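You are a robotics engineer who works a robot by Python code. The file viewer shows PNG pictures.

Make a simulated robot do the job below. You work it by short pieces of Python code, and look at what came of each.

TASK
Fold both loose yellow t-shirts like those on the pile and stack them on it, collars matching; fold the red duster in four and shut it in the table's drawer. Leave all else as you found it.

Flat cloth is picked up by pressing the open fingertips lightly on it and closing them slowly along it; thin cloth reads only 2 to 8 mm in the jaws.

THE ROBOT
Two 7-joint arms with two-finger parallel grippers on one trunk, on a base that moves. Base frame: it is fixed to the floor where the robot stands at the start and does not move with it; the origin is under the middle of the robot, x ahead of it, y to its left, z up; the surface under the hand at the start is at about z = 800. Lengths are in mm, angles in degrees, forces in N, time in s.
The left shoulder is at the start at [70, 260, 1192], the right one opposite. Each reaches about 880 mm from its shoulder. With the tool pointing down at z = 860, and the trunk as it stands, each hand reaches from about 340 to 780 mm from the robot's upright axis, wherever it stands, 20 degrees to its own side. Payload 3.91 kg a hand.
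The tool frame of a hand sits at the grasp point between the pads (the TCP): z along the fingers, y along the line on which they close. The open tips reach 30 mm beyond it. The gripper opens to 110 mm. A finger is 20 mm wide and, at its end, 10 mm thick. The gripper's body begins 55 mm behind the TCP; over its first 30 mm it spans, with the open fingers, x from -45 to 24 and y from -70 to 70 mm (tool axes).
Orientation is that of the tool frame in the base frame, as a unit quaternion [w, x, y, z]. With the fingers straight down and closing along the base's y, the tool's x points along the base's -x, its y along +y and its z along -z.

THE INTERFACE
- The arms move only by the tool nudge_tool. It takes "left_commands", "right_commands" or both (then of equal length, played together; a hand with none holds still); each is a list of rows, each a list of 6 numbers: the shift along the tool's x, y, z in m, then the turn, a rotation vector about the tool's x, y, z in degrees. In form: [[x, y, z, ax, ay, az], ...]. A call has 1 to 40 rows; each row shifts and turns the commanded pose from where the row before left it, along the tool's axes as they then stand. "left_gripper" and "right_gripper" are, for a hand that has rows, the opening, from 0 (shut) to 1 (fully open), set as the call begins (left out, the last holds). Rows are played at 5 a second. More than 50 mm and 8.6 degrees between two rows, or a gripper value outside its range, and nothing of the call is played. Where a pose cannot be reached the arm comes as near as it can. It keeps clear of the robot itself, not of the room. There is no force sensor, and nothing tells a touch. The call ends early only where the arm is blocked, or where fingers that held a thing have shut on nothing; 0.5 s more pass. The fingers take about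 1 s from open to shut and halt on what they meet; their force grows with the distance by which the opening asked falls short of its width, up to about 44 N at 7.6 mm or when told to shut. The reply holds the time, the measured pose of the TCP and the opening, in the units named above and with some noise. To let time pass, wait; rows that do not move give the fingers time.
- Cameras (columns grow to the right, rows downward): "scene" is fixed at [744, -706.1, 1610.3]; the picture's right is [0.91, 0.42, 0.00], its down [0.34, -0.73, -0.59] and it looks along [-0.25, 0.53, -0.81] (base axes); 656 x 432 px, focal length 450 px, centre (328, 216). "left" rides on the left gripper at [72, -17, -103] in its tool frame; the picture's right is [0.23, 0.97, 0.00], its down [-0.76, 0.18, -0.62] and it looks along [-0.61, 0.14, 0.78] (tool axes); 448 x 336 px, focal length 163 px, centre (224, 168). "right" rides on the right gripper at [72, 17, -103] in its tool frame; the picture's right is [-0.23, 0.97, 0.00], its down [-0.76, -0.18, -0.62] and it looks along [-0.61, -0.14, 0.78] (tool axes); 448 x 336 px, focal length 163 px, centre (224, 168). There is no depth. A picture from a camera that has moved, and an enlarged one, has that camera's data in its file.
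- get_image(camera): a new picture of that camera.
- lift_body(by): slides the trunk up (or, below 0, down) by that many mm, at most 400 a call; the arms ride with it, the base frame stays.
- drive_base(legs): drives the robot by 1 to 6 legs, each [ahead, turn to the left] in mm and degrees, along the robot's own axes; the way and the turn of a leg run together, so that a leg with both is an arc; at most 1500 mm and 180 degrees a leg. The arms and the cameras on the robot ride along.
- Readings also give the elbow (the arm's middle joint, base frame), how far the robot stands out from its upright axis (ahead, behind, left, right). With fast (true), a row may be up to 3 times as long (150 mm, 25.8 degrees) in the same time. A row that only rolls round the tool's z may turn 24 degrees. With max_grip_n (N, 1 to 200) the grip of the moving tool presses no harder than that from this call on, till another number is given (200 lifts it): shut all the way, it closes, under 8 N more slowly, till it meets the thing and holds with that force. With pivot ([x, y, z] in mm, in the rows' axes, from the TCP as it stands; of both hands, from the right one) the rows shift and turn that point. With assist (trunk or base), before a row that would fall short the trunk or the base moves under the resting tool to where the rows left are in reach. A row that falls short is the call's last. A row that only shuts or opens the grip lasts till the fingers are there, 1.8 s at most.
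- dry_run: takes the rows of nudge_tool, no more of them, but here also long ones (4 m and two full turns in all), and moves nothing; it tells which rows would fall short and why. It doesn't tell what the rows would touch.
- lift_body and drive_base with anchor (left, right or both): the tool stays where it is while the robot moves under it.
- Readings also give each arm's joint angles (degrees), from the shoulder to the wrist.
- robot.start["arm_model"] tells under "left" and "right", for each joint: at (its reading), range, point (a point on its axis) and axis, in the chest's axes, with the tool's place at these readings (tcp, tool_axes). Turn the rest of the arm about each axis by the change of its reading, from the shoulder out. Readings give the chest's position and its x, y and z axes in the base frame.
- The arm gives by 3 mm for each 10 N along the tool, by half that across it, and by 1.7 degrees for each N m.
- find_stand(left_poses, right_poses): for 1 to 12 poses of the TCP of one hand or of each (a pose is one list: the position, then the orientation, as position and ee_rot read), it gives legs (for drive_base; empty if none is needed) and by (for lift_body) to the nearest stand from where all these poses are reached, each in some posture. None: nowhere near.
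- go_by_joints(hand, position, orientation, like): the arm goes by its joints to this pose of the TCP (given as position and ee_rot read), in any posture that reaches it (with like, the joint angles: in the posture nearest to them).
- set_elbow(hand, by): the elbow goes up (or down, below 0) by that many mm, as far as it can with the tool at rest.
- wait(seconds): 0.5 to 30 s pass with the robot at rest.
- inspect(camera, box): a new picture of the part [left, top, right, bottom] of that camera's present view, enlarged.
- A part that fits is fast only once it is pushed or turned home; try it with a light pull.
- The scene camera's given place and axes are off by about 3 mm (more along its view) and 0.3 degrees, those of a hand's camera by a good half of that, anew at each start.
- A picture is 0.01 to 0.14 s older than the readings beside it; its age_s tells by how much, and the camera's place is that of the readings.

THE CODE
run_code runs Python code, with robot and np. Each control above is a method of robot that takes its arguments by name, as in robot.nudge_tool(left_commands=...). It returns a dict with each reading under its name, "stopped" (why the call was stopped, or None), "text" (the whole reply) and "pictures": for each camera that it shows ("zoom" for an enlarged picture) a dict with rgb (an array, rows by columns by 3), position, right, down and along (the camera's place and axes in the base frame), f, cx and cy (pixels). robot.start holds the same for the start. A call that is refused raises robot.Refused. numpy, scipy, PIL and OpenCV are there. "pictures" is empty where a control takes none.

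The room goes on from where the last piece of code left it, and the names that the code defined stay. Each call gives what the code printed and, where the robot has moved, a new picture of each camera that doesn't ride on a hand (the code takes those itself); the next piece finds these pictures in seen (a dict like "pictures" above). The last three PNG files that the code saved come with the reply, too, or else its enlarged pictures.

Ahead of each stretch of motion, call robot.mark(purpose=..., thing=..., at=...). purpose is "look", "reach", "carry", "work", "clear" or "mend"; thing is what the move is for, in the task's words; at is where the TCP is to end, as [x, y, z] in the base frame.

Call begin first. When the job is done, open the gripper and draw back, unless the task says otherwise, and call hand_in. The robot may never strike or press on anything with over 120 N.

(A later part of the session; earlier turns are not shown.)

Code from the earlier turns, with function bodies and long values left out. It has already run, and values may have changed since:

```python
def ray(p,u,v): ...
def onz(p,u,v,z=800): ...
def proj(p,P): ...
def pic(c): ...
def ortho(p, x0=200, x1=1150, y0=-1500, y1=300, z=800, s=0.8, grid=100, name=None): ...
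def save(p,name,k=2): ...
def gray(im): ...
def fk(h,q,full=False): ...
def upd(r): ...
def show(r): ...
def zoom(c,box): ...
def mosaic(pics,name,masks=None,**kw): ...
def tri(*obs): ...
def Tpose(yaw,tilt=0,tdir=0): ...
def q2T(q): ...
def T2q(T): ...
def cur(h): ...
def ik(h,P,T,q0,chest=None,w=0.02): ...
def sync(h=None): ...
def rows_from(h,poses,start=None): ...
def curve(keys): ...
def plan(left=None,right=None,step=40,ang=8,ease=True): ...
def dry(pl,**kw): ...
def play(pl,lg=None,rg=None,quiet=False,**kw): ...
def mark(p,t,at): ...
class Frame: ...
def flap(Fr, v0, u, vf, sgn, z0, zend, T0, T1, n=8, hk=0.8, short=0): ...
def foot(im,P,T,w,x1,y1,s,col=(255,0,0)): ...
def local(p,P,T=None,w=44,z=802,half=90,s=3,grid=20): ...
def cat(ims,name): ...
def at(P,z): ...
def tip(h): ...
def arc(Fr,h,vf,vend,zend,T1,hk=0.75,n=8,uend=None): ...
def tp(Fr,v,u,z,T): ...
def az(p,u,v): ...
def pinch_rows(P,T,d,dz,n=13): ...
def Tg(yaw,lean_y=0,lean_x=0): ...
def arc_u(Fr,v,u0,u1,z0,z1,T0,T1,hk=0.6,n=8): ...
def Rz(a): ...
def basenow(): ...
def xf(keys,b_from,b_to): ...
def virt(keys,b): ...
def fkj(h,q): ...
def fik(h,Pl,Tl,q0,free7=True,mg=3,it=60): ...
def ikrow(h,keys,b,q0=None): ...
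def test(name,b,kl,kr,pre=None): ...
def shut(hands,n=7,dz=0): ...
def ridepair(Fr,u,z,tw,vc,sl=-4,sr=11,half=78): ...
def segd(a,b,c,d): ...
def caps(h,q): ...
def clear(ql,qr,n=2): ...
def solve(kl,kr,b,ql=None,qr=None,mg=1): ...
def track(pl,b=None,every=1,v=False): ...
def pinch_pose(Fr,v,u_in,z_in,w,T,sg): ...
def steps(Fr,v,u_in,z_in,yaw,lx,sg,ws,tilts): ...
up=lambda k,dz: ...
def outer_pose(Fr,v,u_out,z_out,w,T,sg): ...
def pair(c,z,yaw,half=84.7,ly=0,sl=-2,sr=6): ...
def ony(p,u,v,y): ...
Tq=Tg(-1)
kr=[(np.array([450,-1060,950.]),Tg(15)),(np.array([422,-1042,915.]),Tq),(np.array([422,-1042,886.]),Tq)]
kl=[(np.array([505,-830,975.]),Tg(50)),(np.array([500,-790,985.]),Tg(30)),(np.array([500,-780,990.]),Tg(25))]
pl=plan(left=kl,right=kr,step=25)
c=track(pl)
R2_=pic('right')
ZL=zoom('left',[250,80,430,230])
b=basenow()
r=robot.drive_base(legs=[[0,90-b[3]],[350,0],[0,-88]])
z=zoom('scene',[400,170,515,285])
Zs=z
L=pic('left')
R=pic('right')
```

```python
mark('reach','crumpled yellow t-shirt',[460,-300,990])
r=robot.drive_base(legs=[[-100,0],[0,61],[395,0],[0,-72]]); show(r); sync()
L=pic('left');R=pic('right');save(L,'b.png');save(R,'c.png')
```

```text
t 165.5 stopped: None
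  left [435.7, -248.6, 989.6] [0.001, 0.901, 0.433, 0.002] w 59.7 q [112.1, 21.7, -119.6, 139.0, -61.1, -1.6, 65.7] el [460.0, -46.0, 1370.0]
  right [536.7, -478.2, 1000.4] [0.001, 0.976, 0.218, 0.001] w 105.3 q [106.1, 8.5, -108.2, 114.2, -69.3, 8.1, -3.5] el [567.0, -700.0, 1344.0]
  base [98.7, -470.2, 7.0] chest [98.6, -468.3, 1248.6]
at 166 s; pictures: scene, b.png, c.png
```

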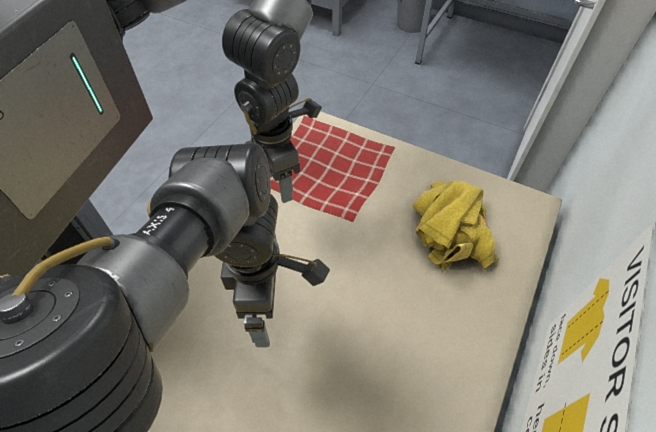

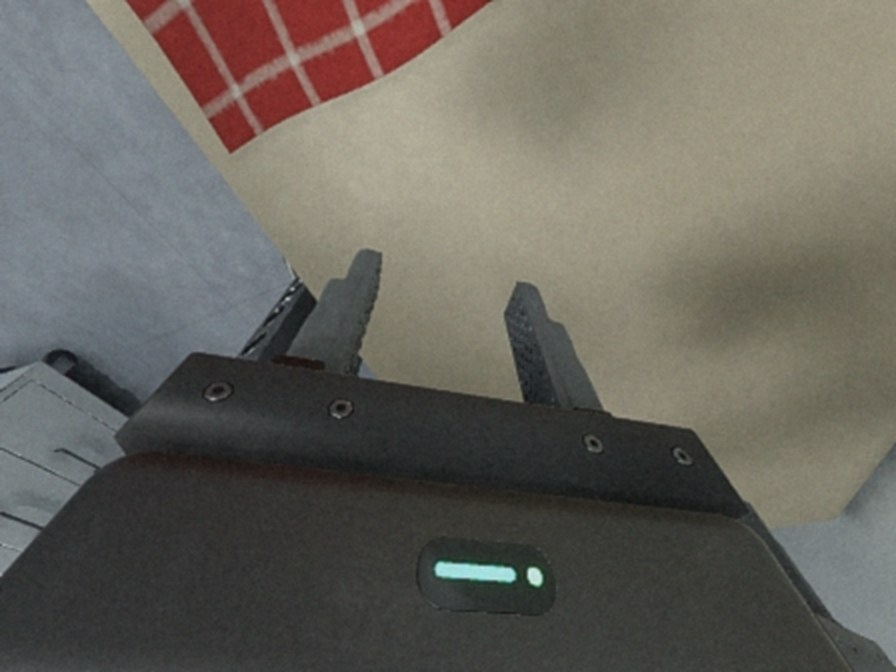

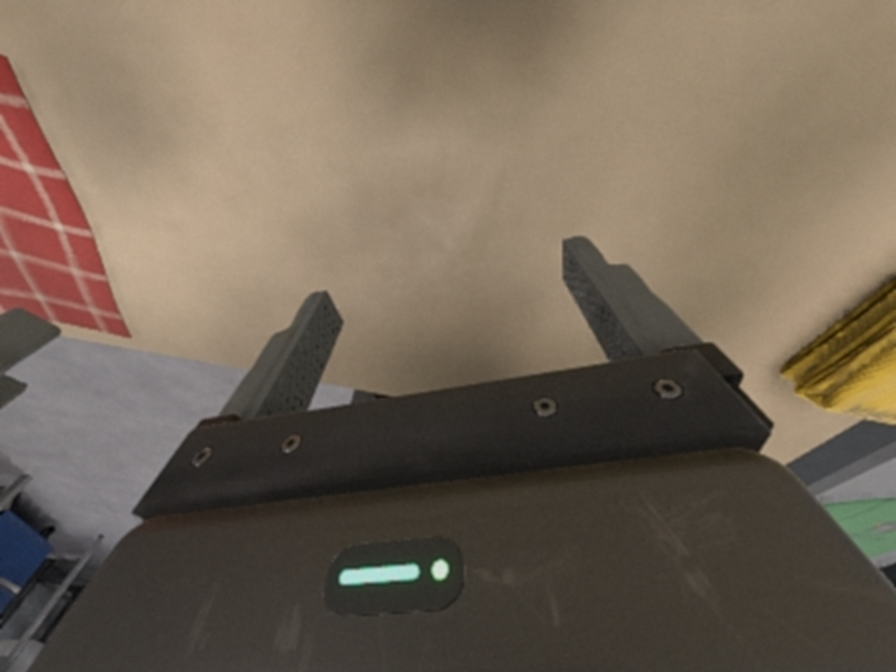

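```python
mark('reach','crumpled yellow t-shirt, cuff',[770,-150,990])
r=robot.drive_base(legs=[[65,0]]); upd(r); sync(); print(basenow())
kl=[(np.array([660,-190,1000.]),Tpose(60,4,0)),(np.array([765,-150,985.]),Tpose(62,8,0))]
kr=[(np.array([590,-560,1000.]),Tpose(-10)),(np.array([570,-680,1000.]),Tpose(-60))]
pl=plan(left=kl,right=kr); r=dry(pl); c=track(pl)
if 'short' not in r['text'] and c>8:
    play(pl,lg=60,rg=50)
    L=pic('left');save(L,'b.png')
    uv=proj(L,[770,-80,840]); ZL=zoom('left',[max(0,uv[0]-110),max(0,uv[1]-80),uv[0]+110,max(0,uv[1]-80)+165]); save(ZL,'c.png',2.5)
```

```text
[ 165.         -460.6        1248.6           7.08237764]
dry 12 rows: every row is in reach
clearance [102, 126, 159, 197, 236, 264, 293, 323, 354, 385, 410, 410]
t 170.6 rows 12
  left [ 764.5 -150.5  985.6] err [-0.5 -0.5  0.6] rot 0.2 w 59.7 q [107, 21, -127, 81, -57, 14, 26] el [536.0, -39.0, 1338.0]
  right [ 569.2 -679.8 1000.3] err [-0.8  0.2  0.3] rot 0.3 w 49.7 q [112, 40, -118, 139, -69, 1, 72] el [580.0, -898.0, 1350.0]
  chest [164.3, -460.7, 1249.5]
at 171 s; pictures: scene, b.png, c.png
```

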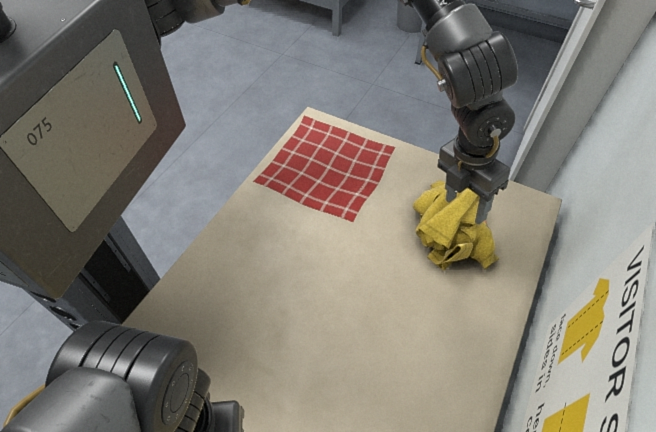

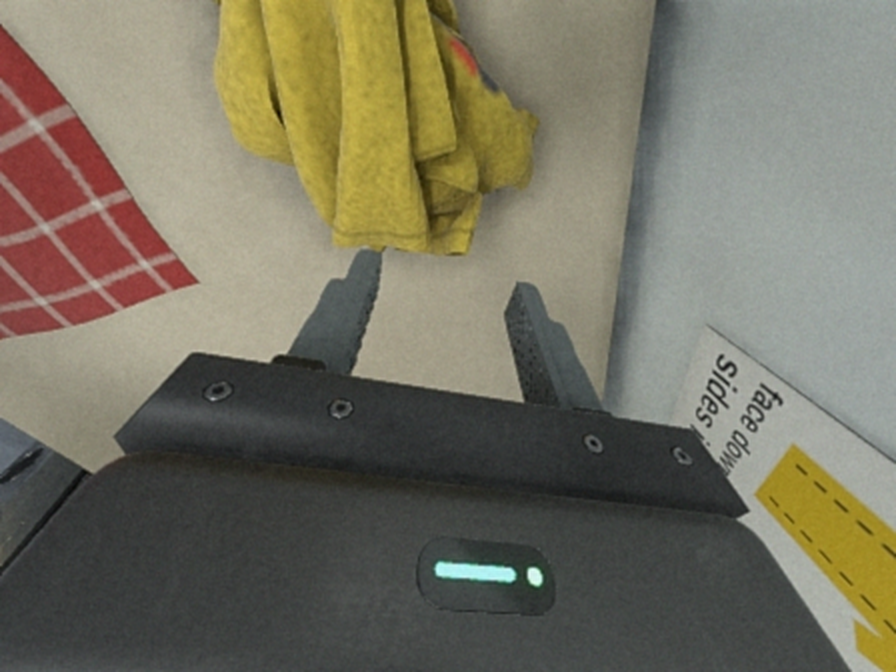

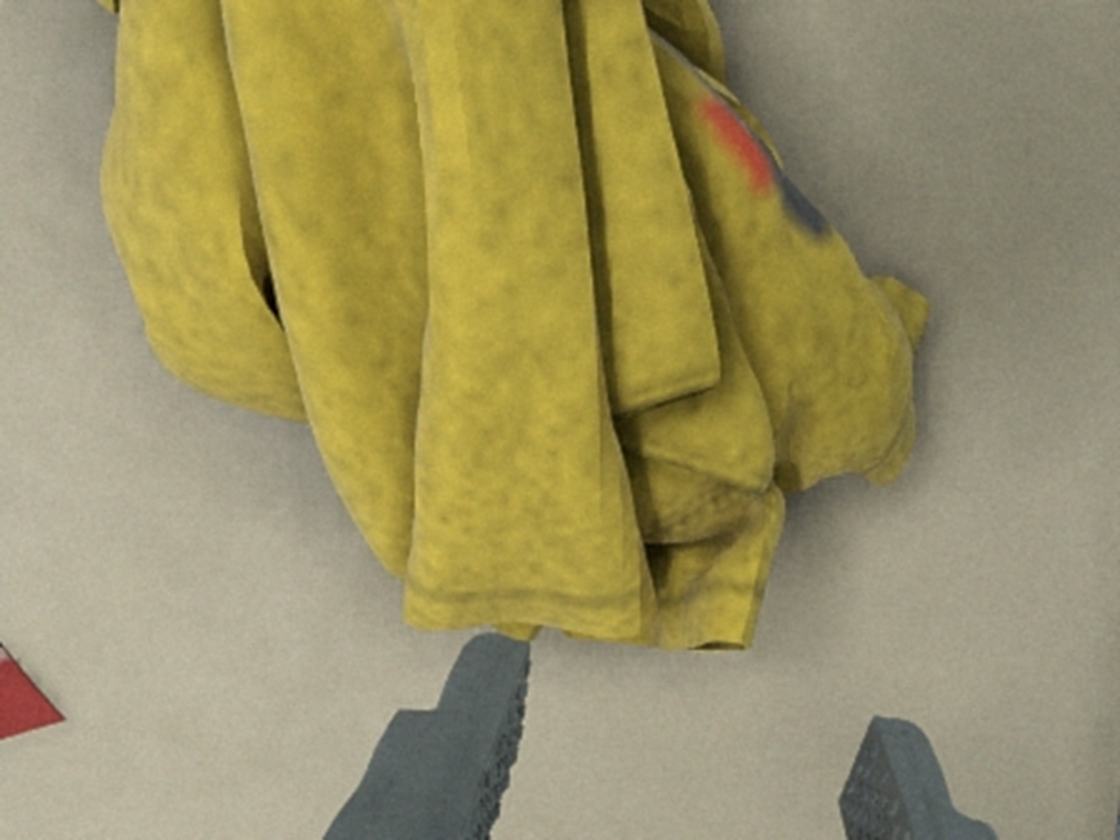

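```python
for n,a,b_ in [('hemL',(328,398),(405,626)),('hemR',(515,517),(640,636)),('piece2',(695,375),(720,385)),('junction',(685,488),(772,487)),('collarA',(871,602),(928,298)),('collarB',(778,672),(893,484)),('cuff1',(608,505),(748,648)),('cuff2',(662,585),(748,648)),('cuff3',(690,495),(783,505)),('ear',(770,340),(735,145))]:
    print(n,tri((Zs,a[0]/1.8,a[1]/1.8),(ZL,b_[0]/2.5,b_[1]/2.5)))
z1=zoom('scene',[428,222,500,276]); save(z1,'a.png',1.8)
z2=zoom('left',[190,70,275,135]); save(z2,'b.png',2.5)
```

```text
hemL (array([ 693.8, -152. ,  845.1]), array([0.1, 0.1]))
hemR (array([ 758. , -173.9,  851. ]), array([0.6, 0.6]))
piece2 (array([ 793.9, -114.2,  867.4]), array([2.1, 2.1]))
junction (array([ 802.8, -144.1,  853.2]), array([2.8, 2.8]))
collarA (array([ 868.8, -120.5,  799.2]), array([2.4, 2.4]))
collarB (array([ 847.4, -166.1,  812.5]), array([2.9, 2.9]))
cuff1 (array([ 783.4, -176.3,  876.4]), array([3.6, 3.6]))
cuff2 (array([ 795.2, -184.5,  858.9]), array([6.7, 6.7]))
cuff3 (array([ 804.4, -148.5,  856.8]), array([2.6, 2.6]))
ear (array([812.6, -72.2, 843.4]), array([1.5, 1.5]))
at 171 s; pictures: a.png, b.png
```

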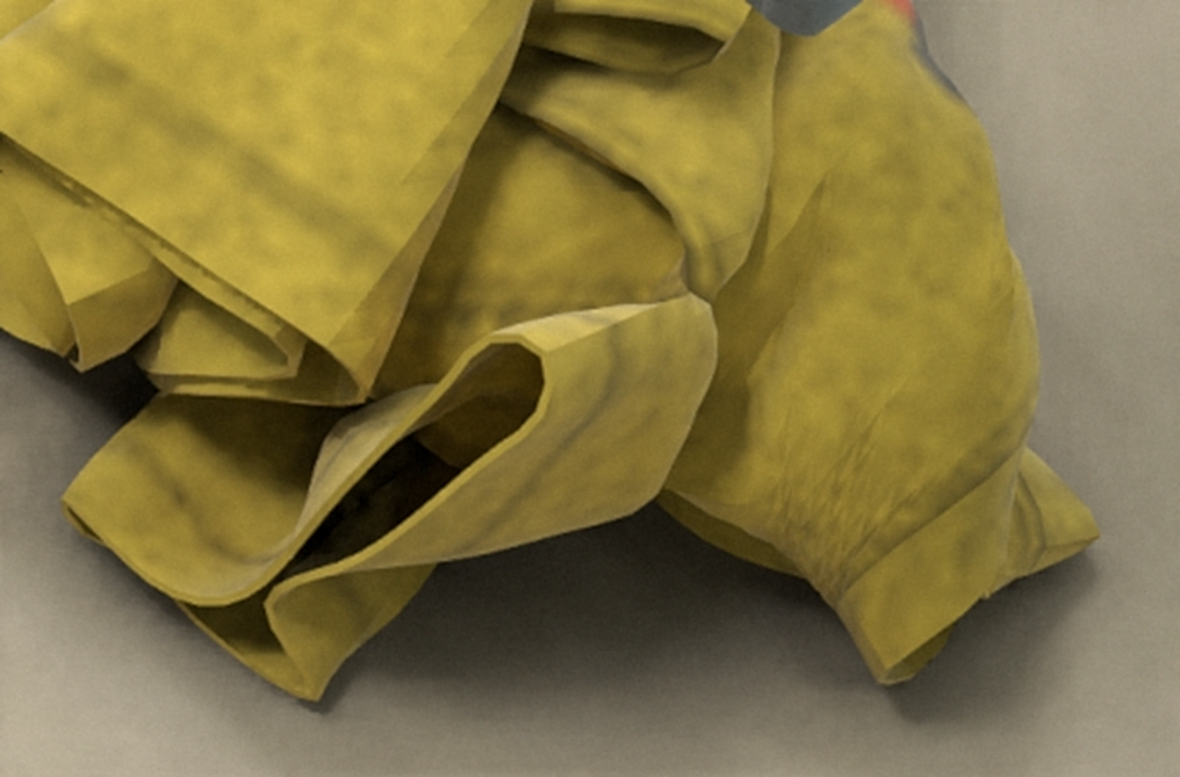

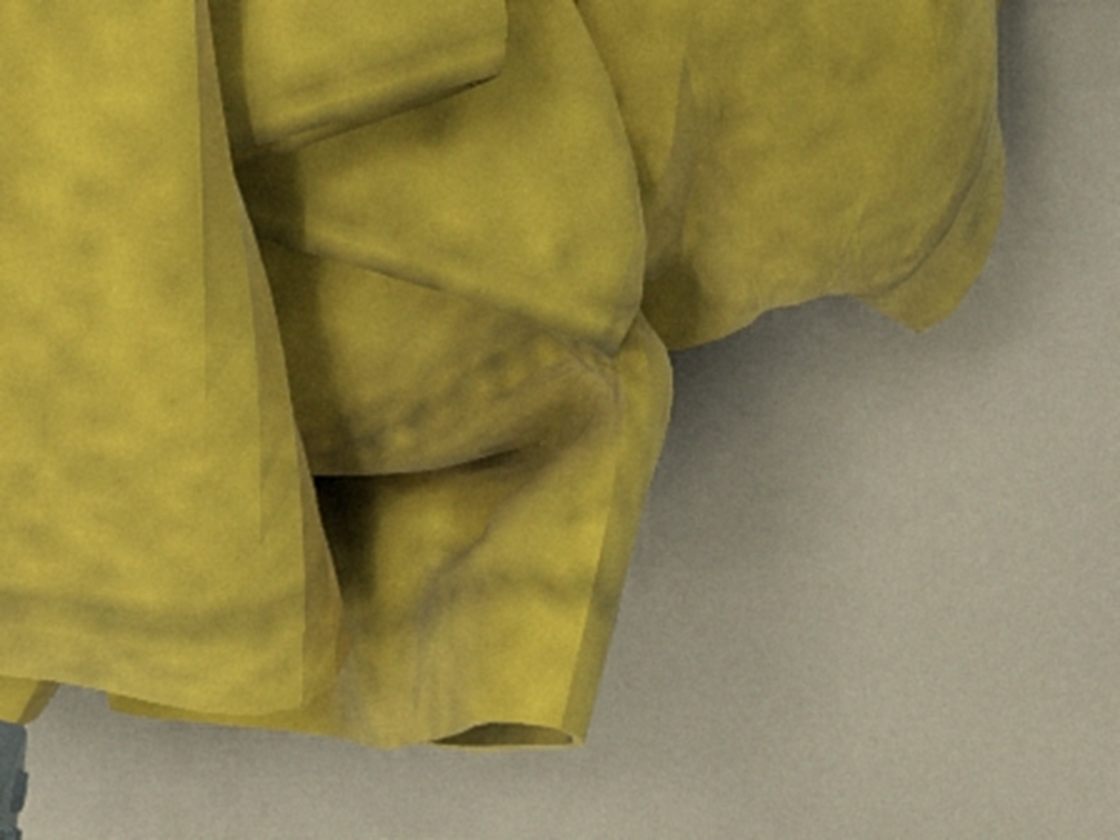

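```python
z1=zoom('scene',[410,220,464,262]); save(z1,'a.png',1.8)
z2=zoom('left',[150,70,225,130]); save(z2,'b.png',2.5)
R=pic('right'); print(proj(R,[700,-150,845])); save(R,'c.png',2)
```

```text
[139.63814313 248.10602882]
at 171 s; pictures: a.png, b.png, c.png
```

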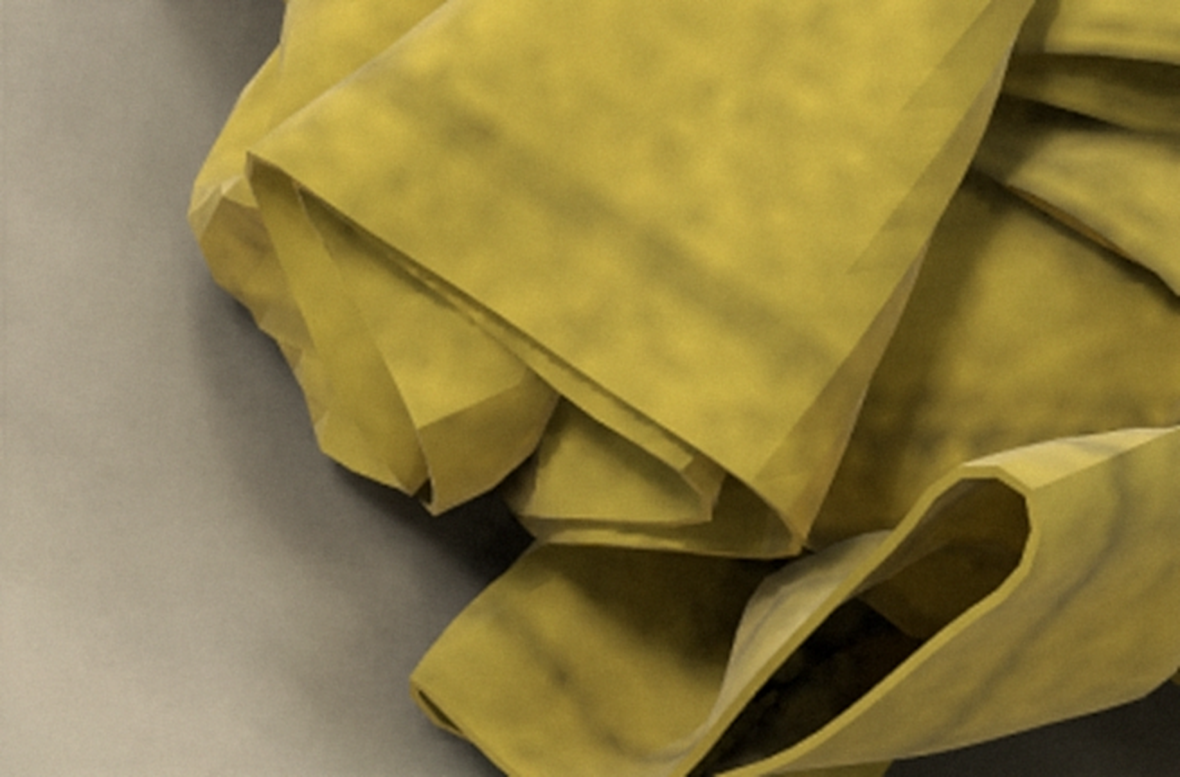

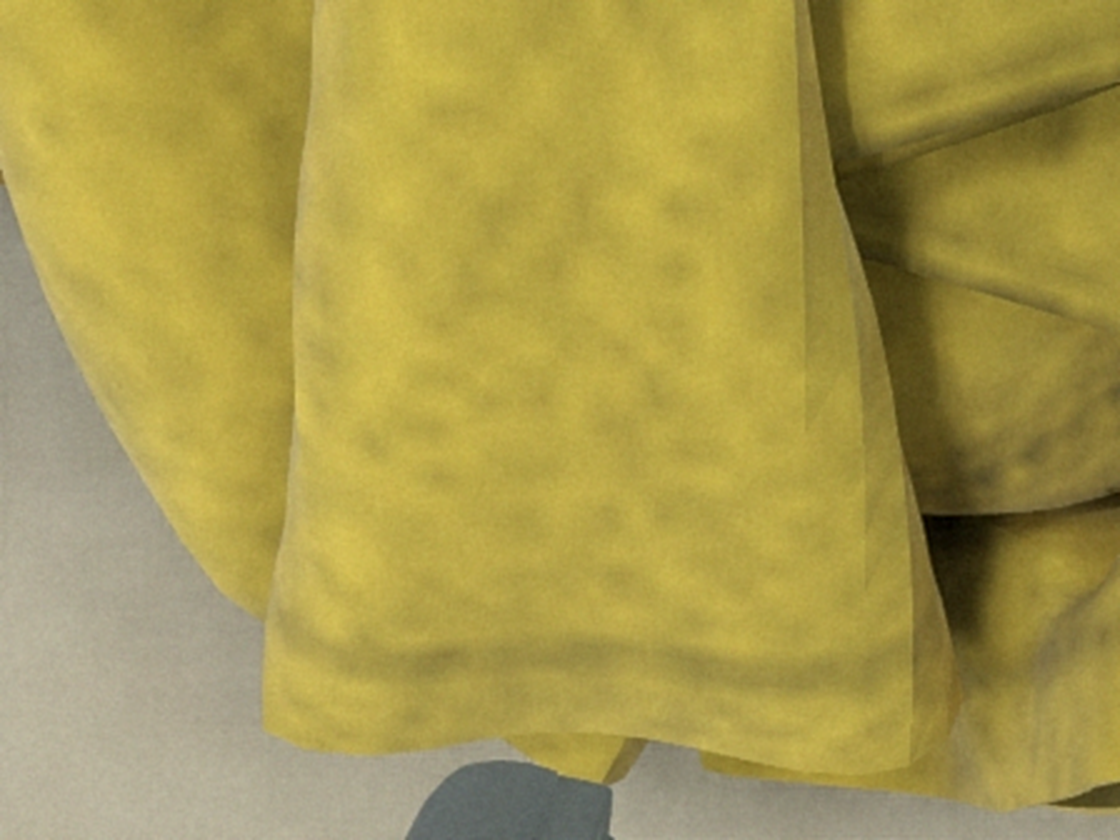

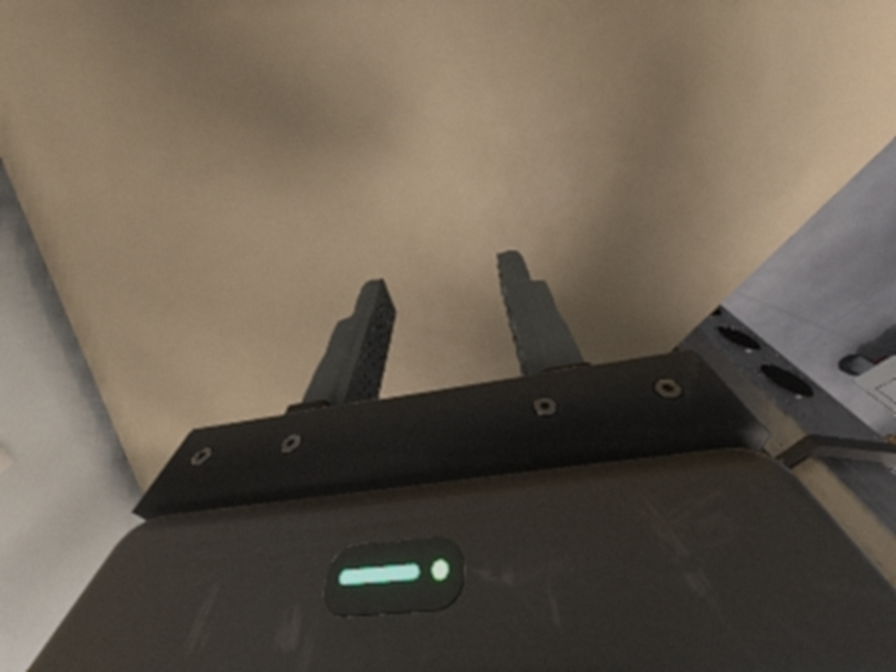

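```python
b=basenow(); bC=[*b[:3],36]
TC=Tpose(-122,22,50)
cuff=np.array([779,-186,850.])
pre=(cuff-30*TC[:,2]-85*TC[:,2],TC); gr_=(cuff-30*TC[:,2],TC)
ikrow('right',[pre,gr_],bC)
park=(np.array([600,-130,1060.]),Tpose(85))
kl=[(np.array([700,-140,1030.]),Tpose(72,4,0)),park]; 
pr=xf([pre],bC,b)[0]; print(pr[0])
kr=[(np.array([660,-620,1010.]),Tpose(-100,10,10)),(pr[0]+[-15,0,30],pr[1])]
pl=plan(left=kl,right=kr); r=dry(pl); c=track(pl)
r2=dry(plan(left=kl+[park],right=kr+virt([gr_],bC)))
if 'short' not in r['text']+r2['text'] and c>8:
    mark('reach','crumpled yellow t-shirt, cuff',gr_[0])
    play(pl,rg=34,lg=48)
    r=robot.drive_base(legs=[[0,29]]); show(r); sync()
    R=pic('right');save(R,'b.png')
    uv=proj(R,cuff); ZR=zoom('right',[uv[0]-55,uv[1]-45,uv[0]+55,uv[1]+38]); save(ZR,'c.png',2.5)
    z1=zoom('scene',[428,222,500,276]); save(z1,'a.png',1.8)
```

```text
right [ 751. -219.  957.] rel [ 617. -149. -293.] [96, 22, -110, 93, -59, -13, 138] 0.1 el [ 430. -376.   30.]
    right [ 772. -195.  878.] rel [ 648. -142. -372.] [87, 17, -113, 79, -50, -14, 128] 0.1 el [ 438. -347.  -27.]
[ 794.99926965 -532.92354949  956.62614328]
dry 13 rows: every row is in reach
clearance [410, 410, 410, 400, 387, 375, 368, 351, 335, 322, 312, 307, 306]
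dry 16 rows: every row is in reach
t 173.8 rows 13
  left [ 599.8 -131.  1061.2] err [-0.2 -1.   1.2] rot 0.2 w 47.8 q [120, 38, -119, 118, -70, 16, 65] el [456.0, 48.0, 1393.0]
  right [ 779.  -532.9  986.5] err [-1.   0.  -0.1] rot 0.3 w 33.8 q [101, 23, -111, 99, -62, -12, 143] el [634.0, -785.0, 1305.0]
  chest [164.2, -460.8, 1248.9]
t 175.8 stopped: None
  left [384.9, 38.6, 1060.8] [-0.001, 0.546, 0.838, 0.0] w 47.8 q [119.7, 37.6, -119.3, 117.7, -70.2, 15.7, 64.5] el [171.0, 125.9, 1393.0]
  right [737.2, -225.6, 986.5] [0.177, -0.476, 0.859, 0.069] w 33.8 q [100.6, 22.8, -110.5, 98.9, -61.9, -12.1, 143.1] el [732.0, -516.0, 1305.0]
  base [163.8, -464.1, 36.4] chest [164.9, -461.4, 1248.9]
at 176 s; pictures: scene, b.png, c.png, a.png
```

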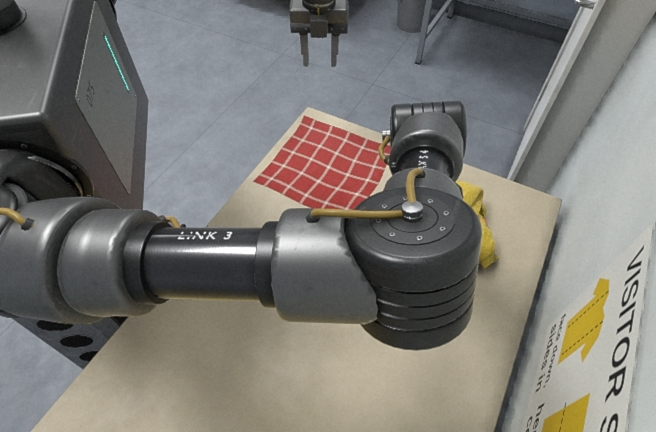

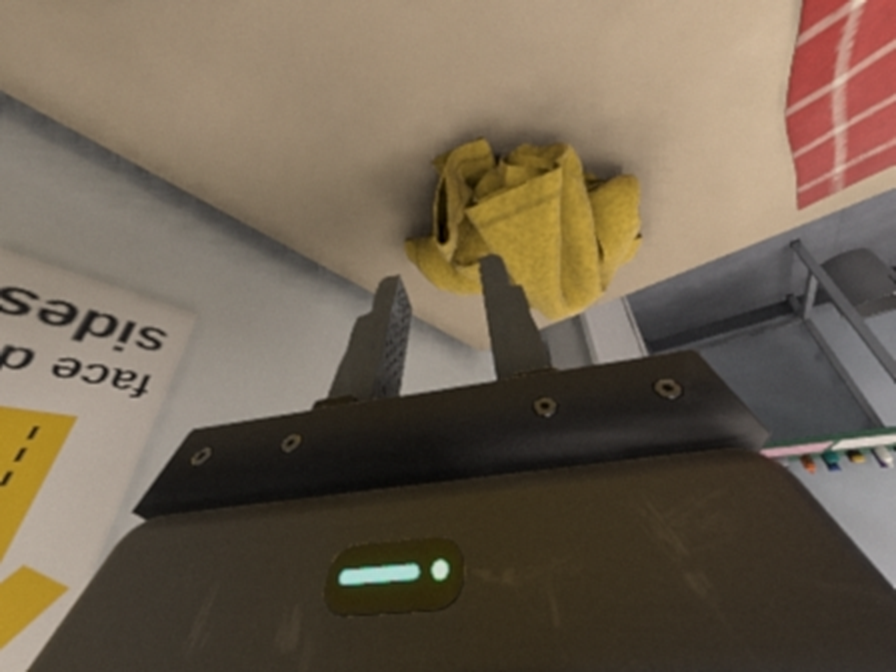

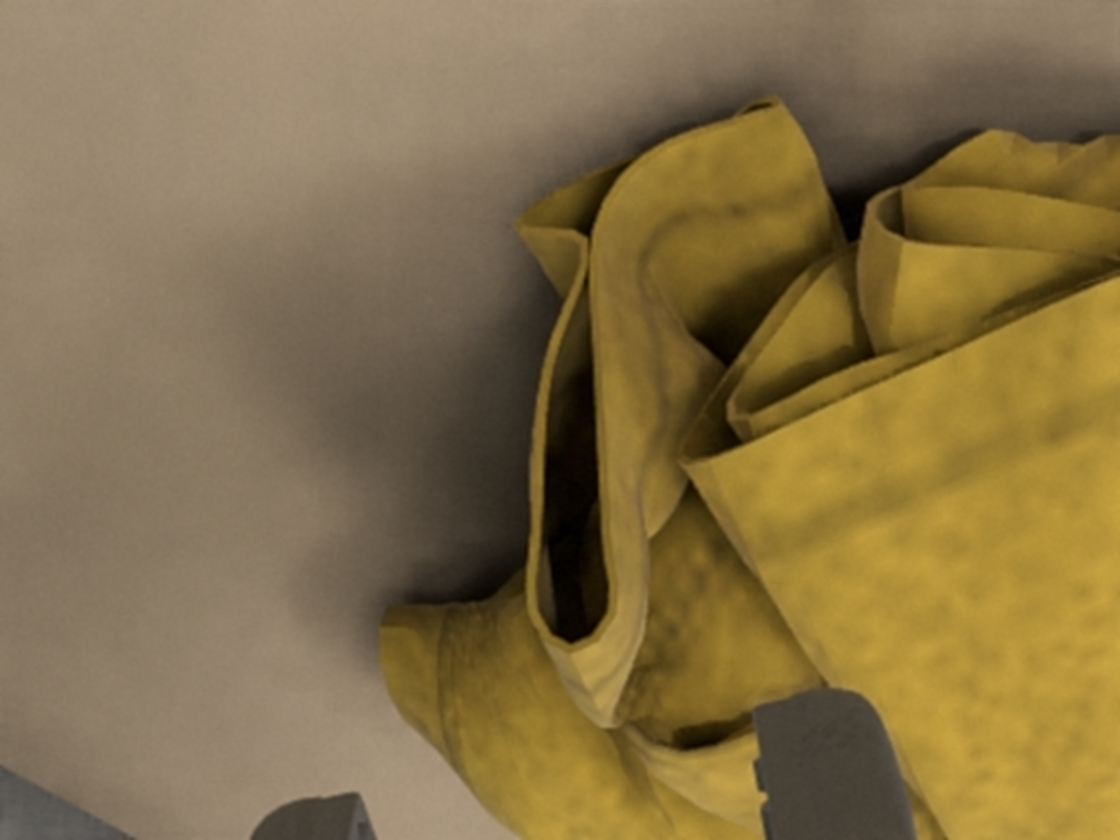

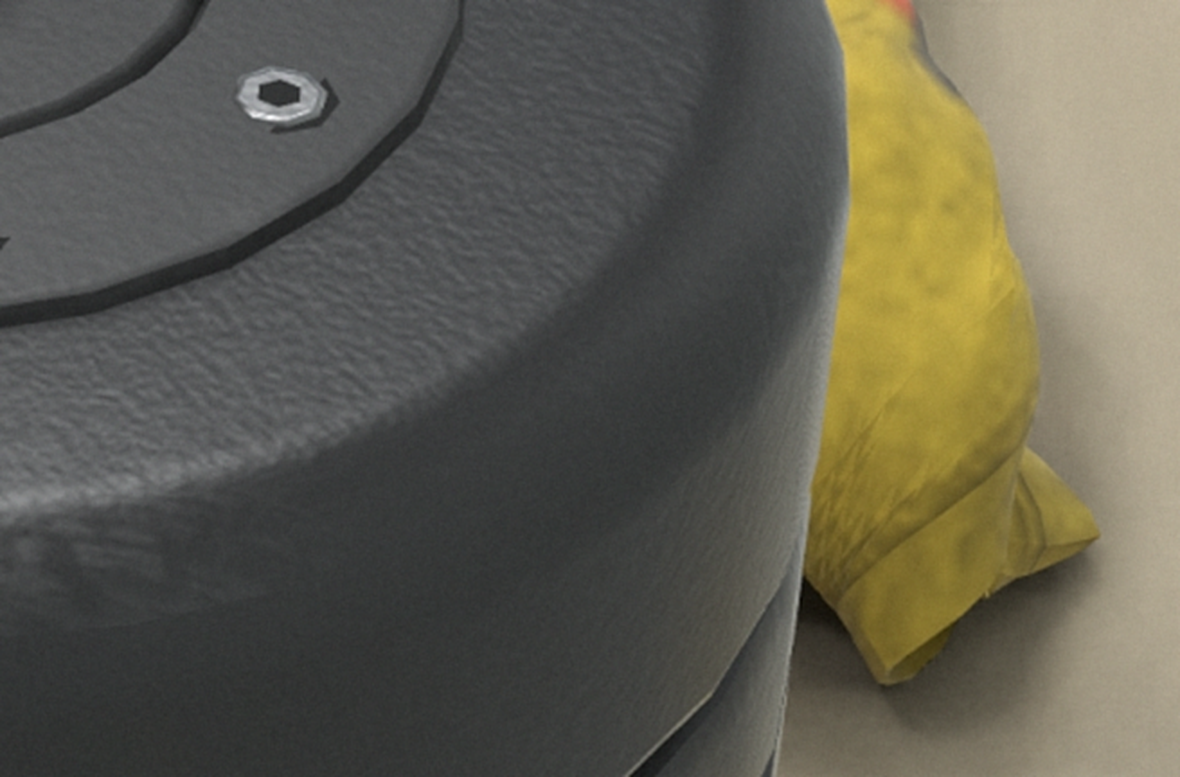

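```python
print('top',tri((ZR,570/2.5,645/2.5),(ZL,720/2.5,648/2.5)),tri((ZR,570/2.5,645/2.5),(Zs,598/1.8,503/1.8)))
print('flap',tri((ZR,688/2.5,463/2.5),(ZL,640/2.5,636/2.5)))
print('bend',tri((ZR,585/2.5,237/2.5),(Zs,483/1.8,632/1.8)))
print('corner',tri((ZR,775/2.5,98/2.5),(Zs,387/1.8,585/1.8)))
print('armpit',tri((ZR,615/2.5,725/2.5),(ZL,775/2.5,490/2.5)))
```

```text
top (array([ 783. , -176.1,  876.6]), array([4., 4.])) (array([ 776.4, -188.3,  892. ]), array([0., 0.]))
flap (array([ 761.3, -173.7,  855.3]), array([2.9, 2.9]))
bend (array([ 760.9, -198.8,  827.9]), array([1.5, 1.5]))
corner (array([ 730.3, -191.9,  823. ]), array([1.6, 1.6]))
armpit (array([ 806.9, -144.5,  857.6]), array([1.5, 1.5]))
at 176 s; pictures: none, as the robot has not moved
```

```python
Ptop=onz(ZR,570/2.5,645/2.5,880); Pmid=onz(ZR,570/2.5,520/2.5,860); print(Ptop,Pmid)
tipC=np.array([782,-178,857.])
g1=(tipC-30*TC[:,2]-45*TC[:,2],TC); g2=(tipC-30*TC[:,2],TC)
mark('reach','crumpled yellow t-shirt, cuff',g2[0])
play(plan(right=[g1],step=25),rg=27)
ZR=zoom('right',[170,80,280,163]); save(ZR,'c.png',2.5)
```

```text
[ 784.75285841 -179.69428088  880.        ] [ 780.62674482 -182.99119222  860.        ]
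t 177.1 rows 4
  right [ 763.  -199.7  926.5] err [-0.9 -0.2 -0. ] rot 0.3 w 26.7 q [93, 19, -112, 86, -56, -13, 134] el [728.0, -493.0, 1258.0]
  chest [164.0, -460.7, 1248.9]
at 177 s; pictures: scene, c.png
```

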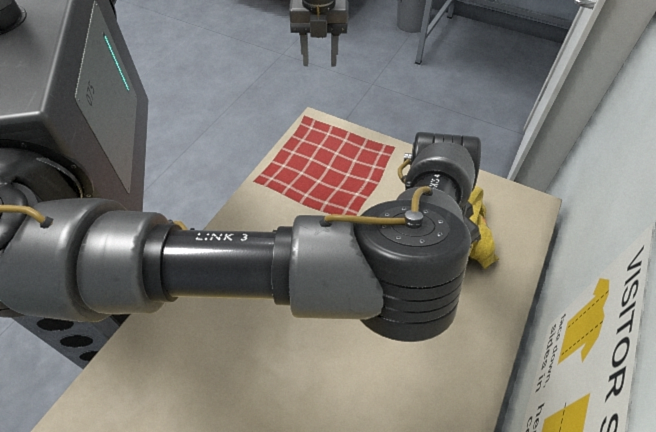

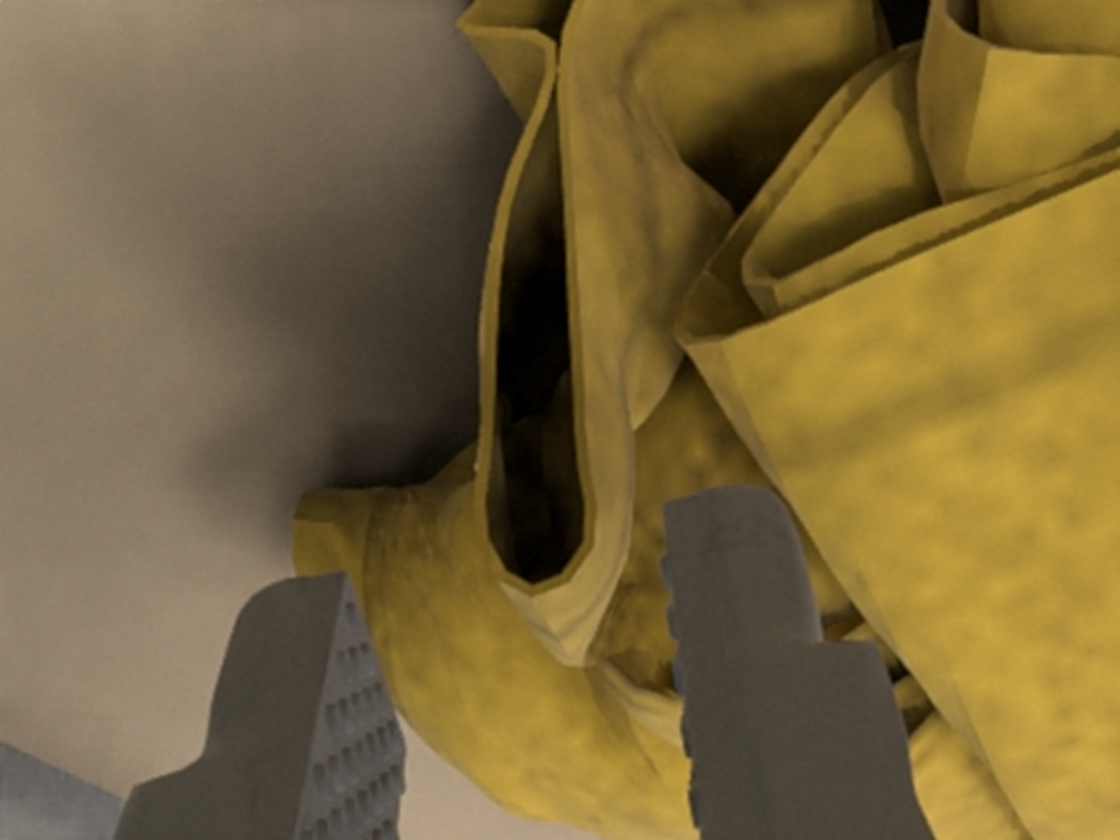

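```python
play(plan(right=[g2],step=20),quiet=True)
mark('work','crumpled yellow t-shirt, grip cuff',g2[0])
shut(['right'],n=25)
def tq(P,T): return (np.array(P,float)-30*T[:,2],T)
kr=[tq((778,-182,960),Tpose(-124,25,48)),tq((755,-185,1150),Tpose(-130,40,44)),tq((720,-200,1300),Tpose(-136,55,42)),tq((690,-215,1400),Tpose(-140,62,40))]
pl=plan(right=kr,step=35,ang=6); r=dry(pl); track(pl,every=3,v=True)
ZR=zoom('right',[170,80,280,163]); save(ZR,'c.png',2)
```

```text
t 180.2 rows 1
  right [ 774.6 -185.8  884.9] err [-0.2  0.8  0.1] rot 0.1 w 2.4 q [89, 16, -115, 78, -51, -12, 130] el [720.0, -475.0, 1231.0]
  chest [164.1, -460.7, 1248.0]
dry 17 rows: right hand would fall short: row 14, 15, 16 (row 14: joint 5, 7 at its end (1 is at the shoulder); short by 23.0 mm and 3.0 degrees; another posture of the arm reaches the last pose; with assist the robot looks for a place from which the rows are in reach)
0 0.0 0.3 (332, 'body', 'wrist') [120, 37, -119, 118, -70, 16, 65] [91, 17, -114, 80, -52, -13, 131]
3 0.0 0.0 (301, 'body', 'body') [120, 37, -119, 118, -70, 16, 65] [101, 20, -110, 91, -60, -13, 141]
6 0.0 0.0 (287, 'body', 'body') [120, 37, -119, 118, -70, 16, 65] [110, 22, -106, 101, -67, -15, 152]
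9 0.0 0.0 (284, 'wrist', 'body') [120, 37, -119, 118, -70, 16, 65] [120, 23, -101, 108, -73, -15, 162]
12 0.0 0.0 (271, 'fore', 'body') [120, 37, -119, 118, -70, 16, 65] [131, 22, -97, 113, -79, -15, 173]
15 0.0 0.1 (276, 'fore', 'body') [120, 37, -119, 118, -70, 16, 65] [141, 21, -94, 112, -83, -11, 179]
clearance [332, 301, 287, 284, 271, 276]
at 180 s; pictures: scene, c.png
```

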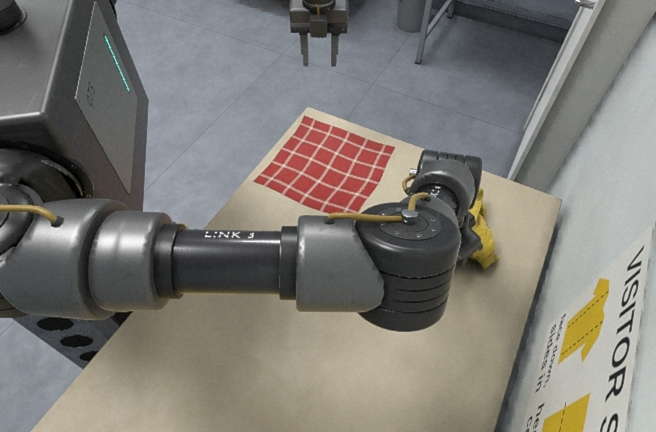

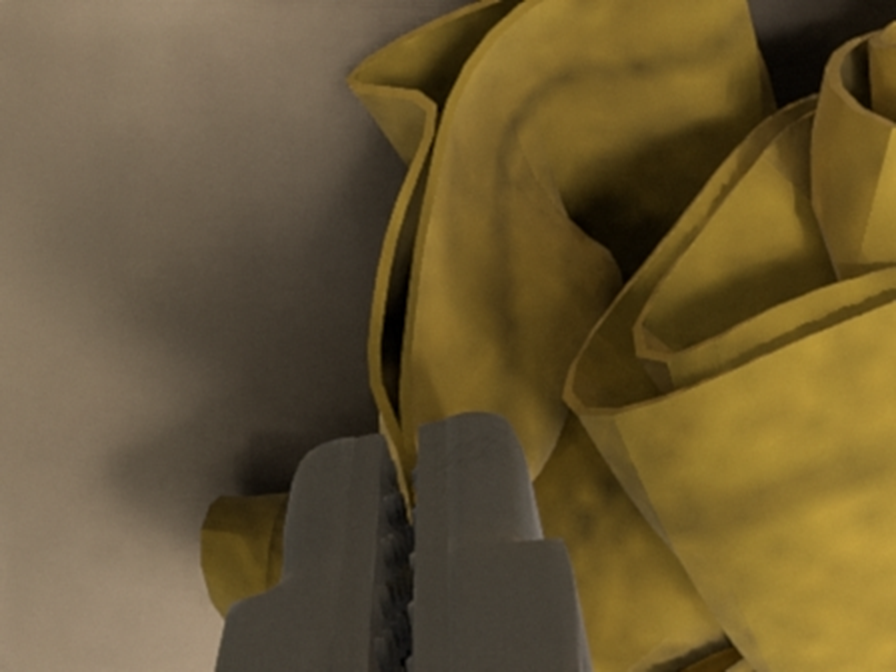

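```python
kr=[tq((778,-182,960),Tpose(-120,25,48)),tq((765,-185,1150),Tpose(-116,42,46)),tq((745,-195,1300),Tpose(-112,60,45)),tq((725,-205,1390),Tpose(-110,70,45))]
pl=plan(right=kr,step=35,ang=6); r=dry(pl); track(pl,every=4,v=True)
if 'short' not in r['text']:
    mark('work','crumpled yellow t-shirt, hang it out',kr[-1][0])
    play(pl)
    L=pic('left');R=pic('right');save(L,'b.png');save(R,'c.png')
```

```text
dry 16 rows: every row is in reach
0 0.0 0.3 (332, 'body', 'wrist') [120, 37, -119, 118, -70, 16, 65] [91, 17, -115, 80, -52, -12, 131]
4 0.0 0.1 (295, 'body', 'body') [120, 37, -119, 118, -70, 16, 65] [105, 22, -110, 96, -61, -15, 138]
8 0.0 0.1 (297, 'wrist', 'body') [120, 37, -119, 118, -70, 16, 65] [119, 24, -105, 107, -67, -17, 144]
12 0.0 0.2 (286, 'fore', 'body') [120, 37, -119, 118, -70, 16, 65] [132, 26, -101, 115, -71, -22, 148]
clearance [332, 295, 297, 286]
t 183.9 rows 16
  right [ 703.9 -223.9 1400.5] err [-1.2  1.   0.2] rot 0.0 w 2.4 q [142, 25, -101, 116, -71, -23, 149] el [634.0, -607.0, 1525.0]
  chest [164.3, -460.5, 1249.4]
at 185 s; pictures: scene, b.png, c.png
```

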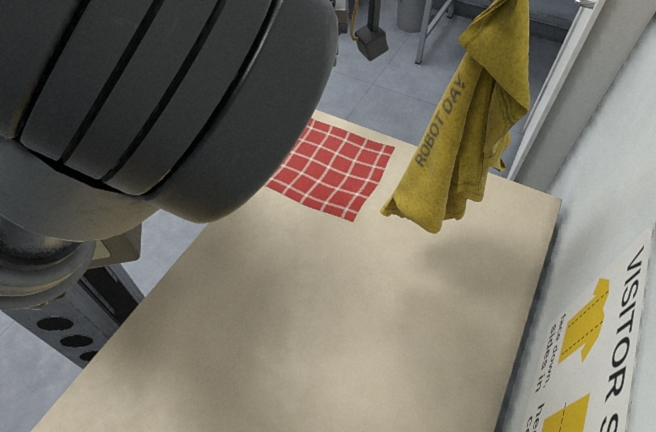

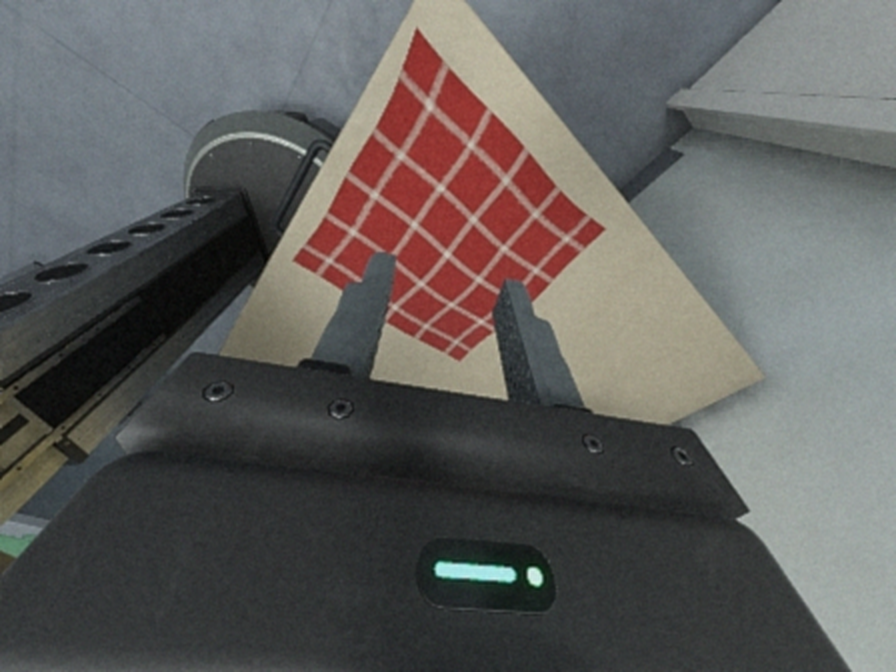

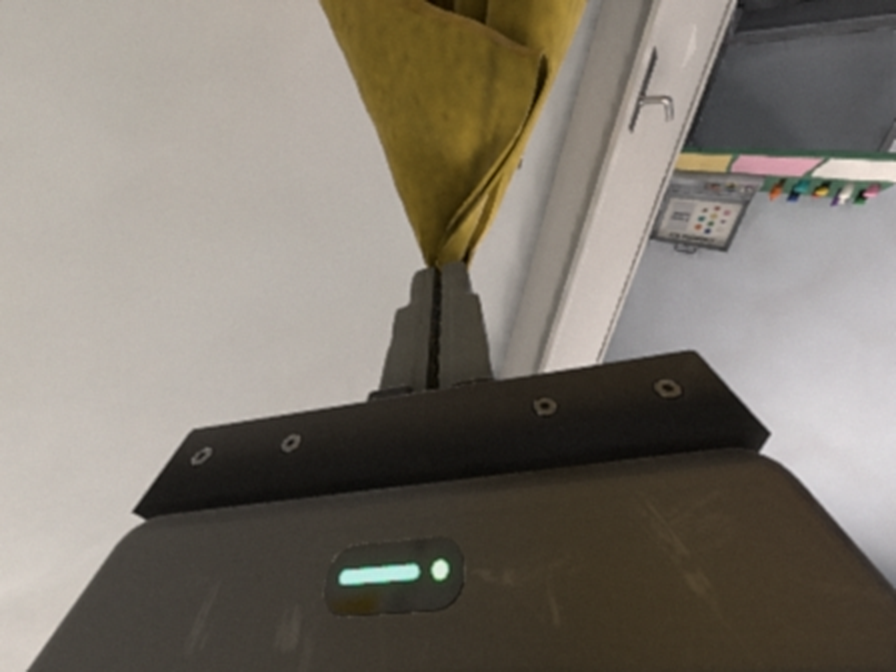

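```python
z1=zoom('scene',[360,0,560,245]); save(z1,'a.png',2); 
z2=zoom('scene',[372,130,520,240]); save(z2,'b.png',2)
```

```text
at 187 s; pictures: a.png, b.png
```

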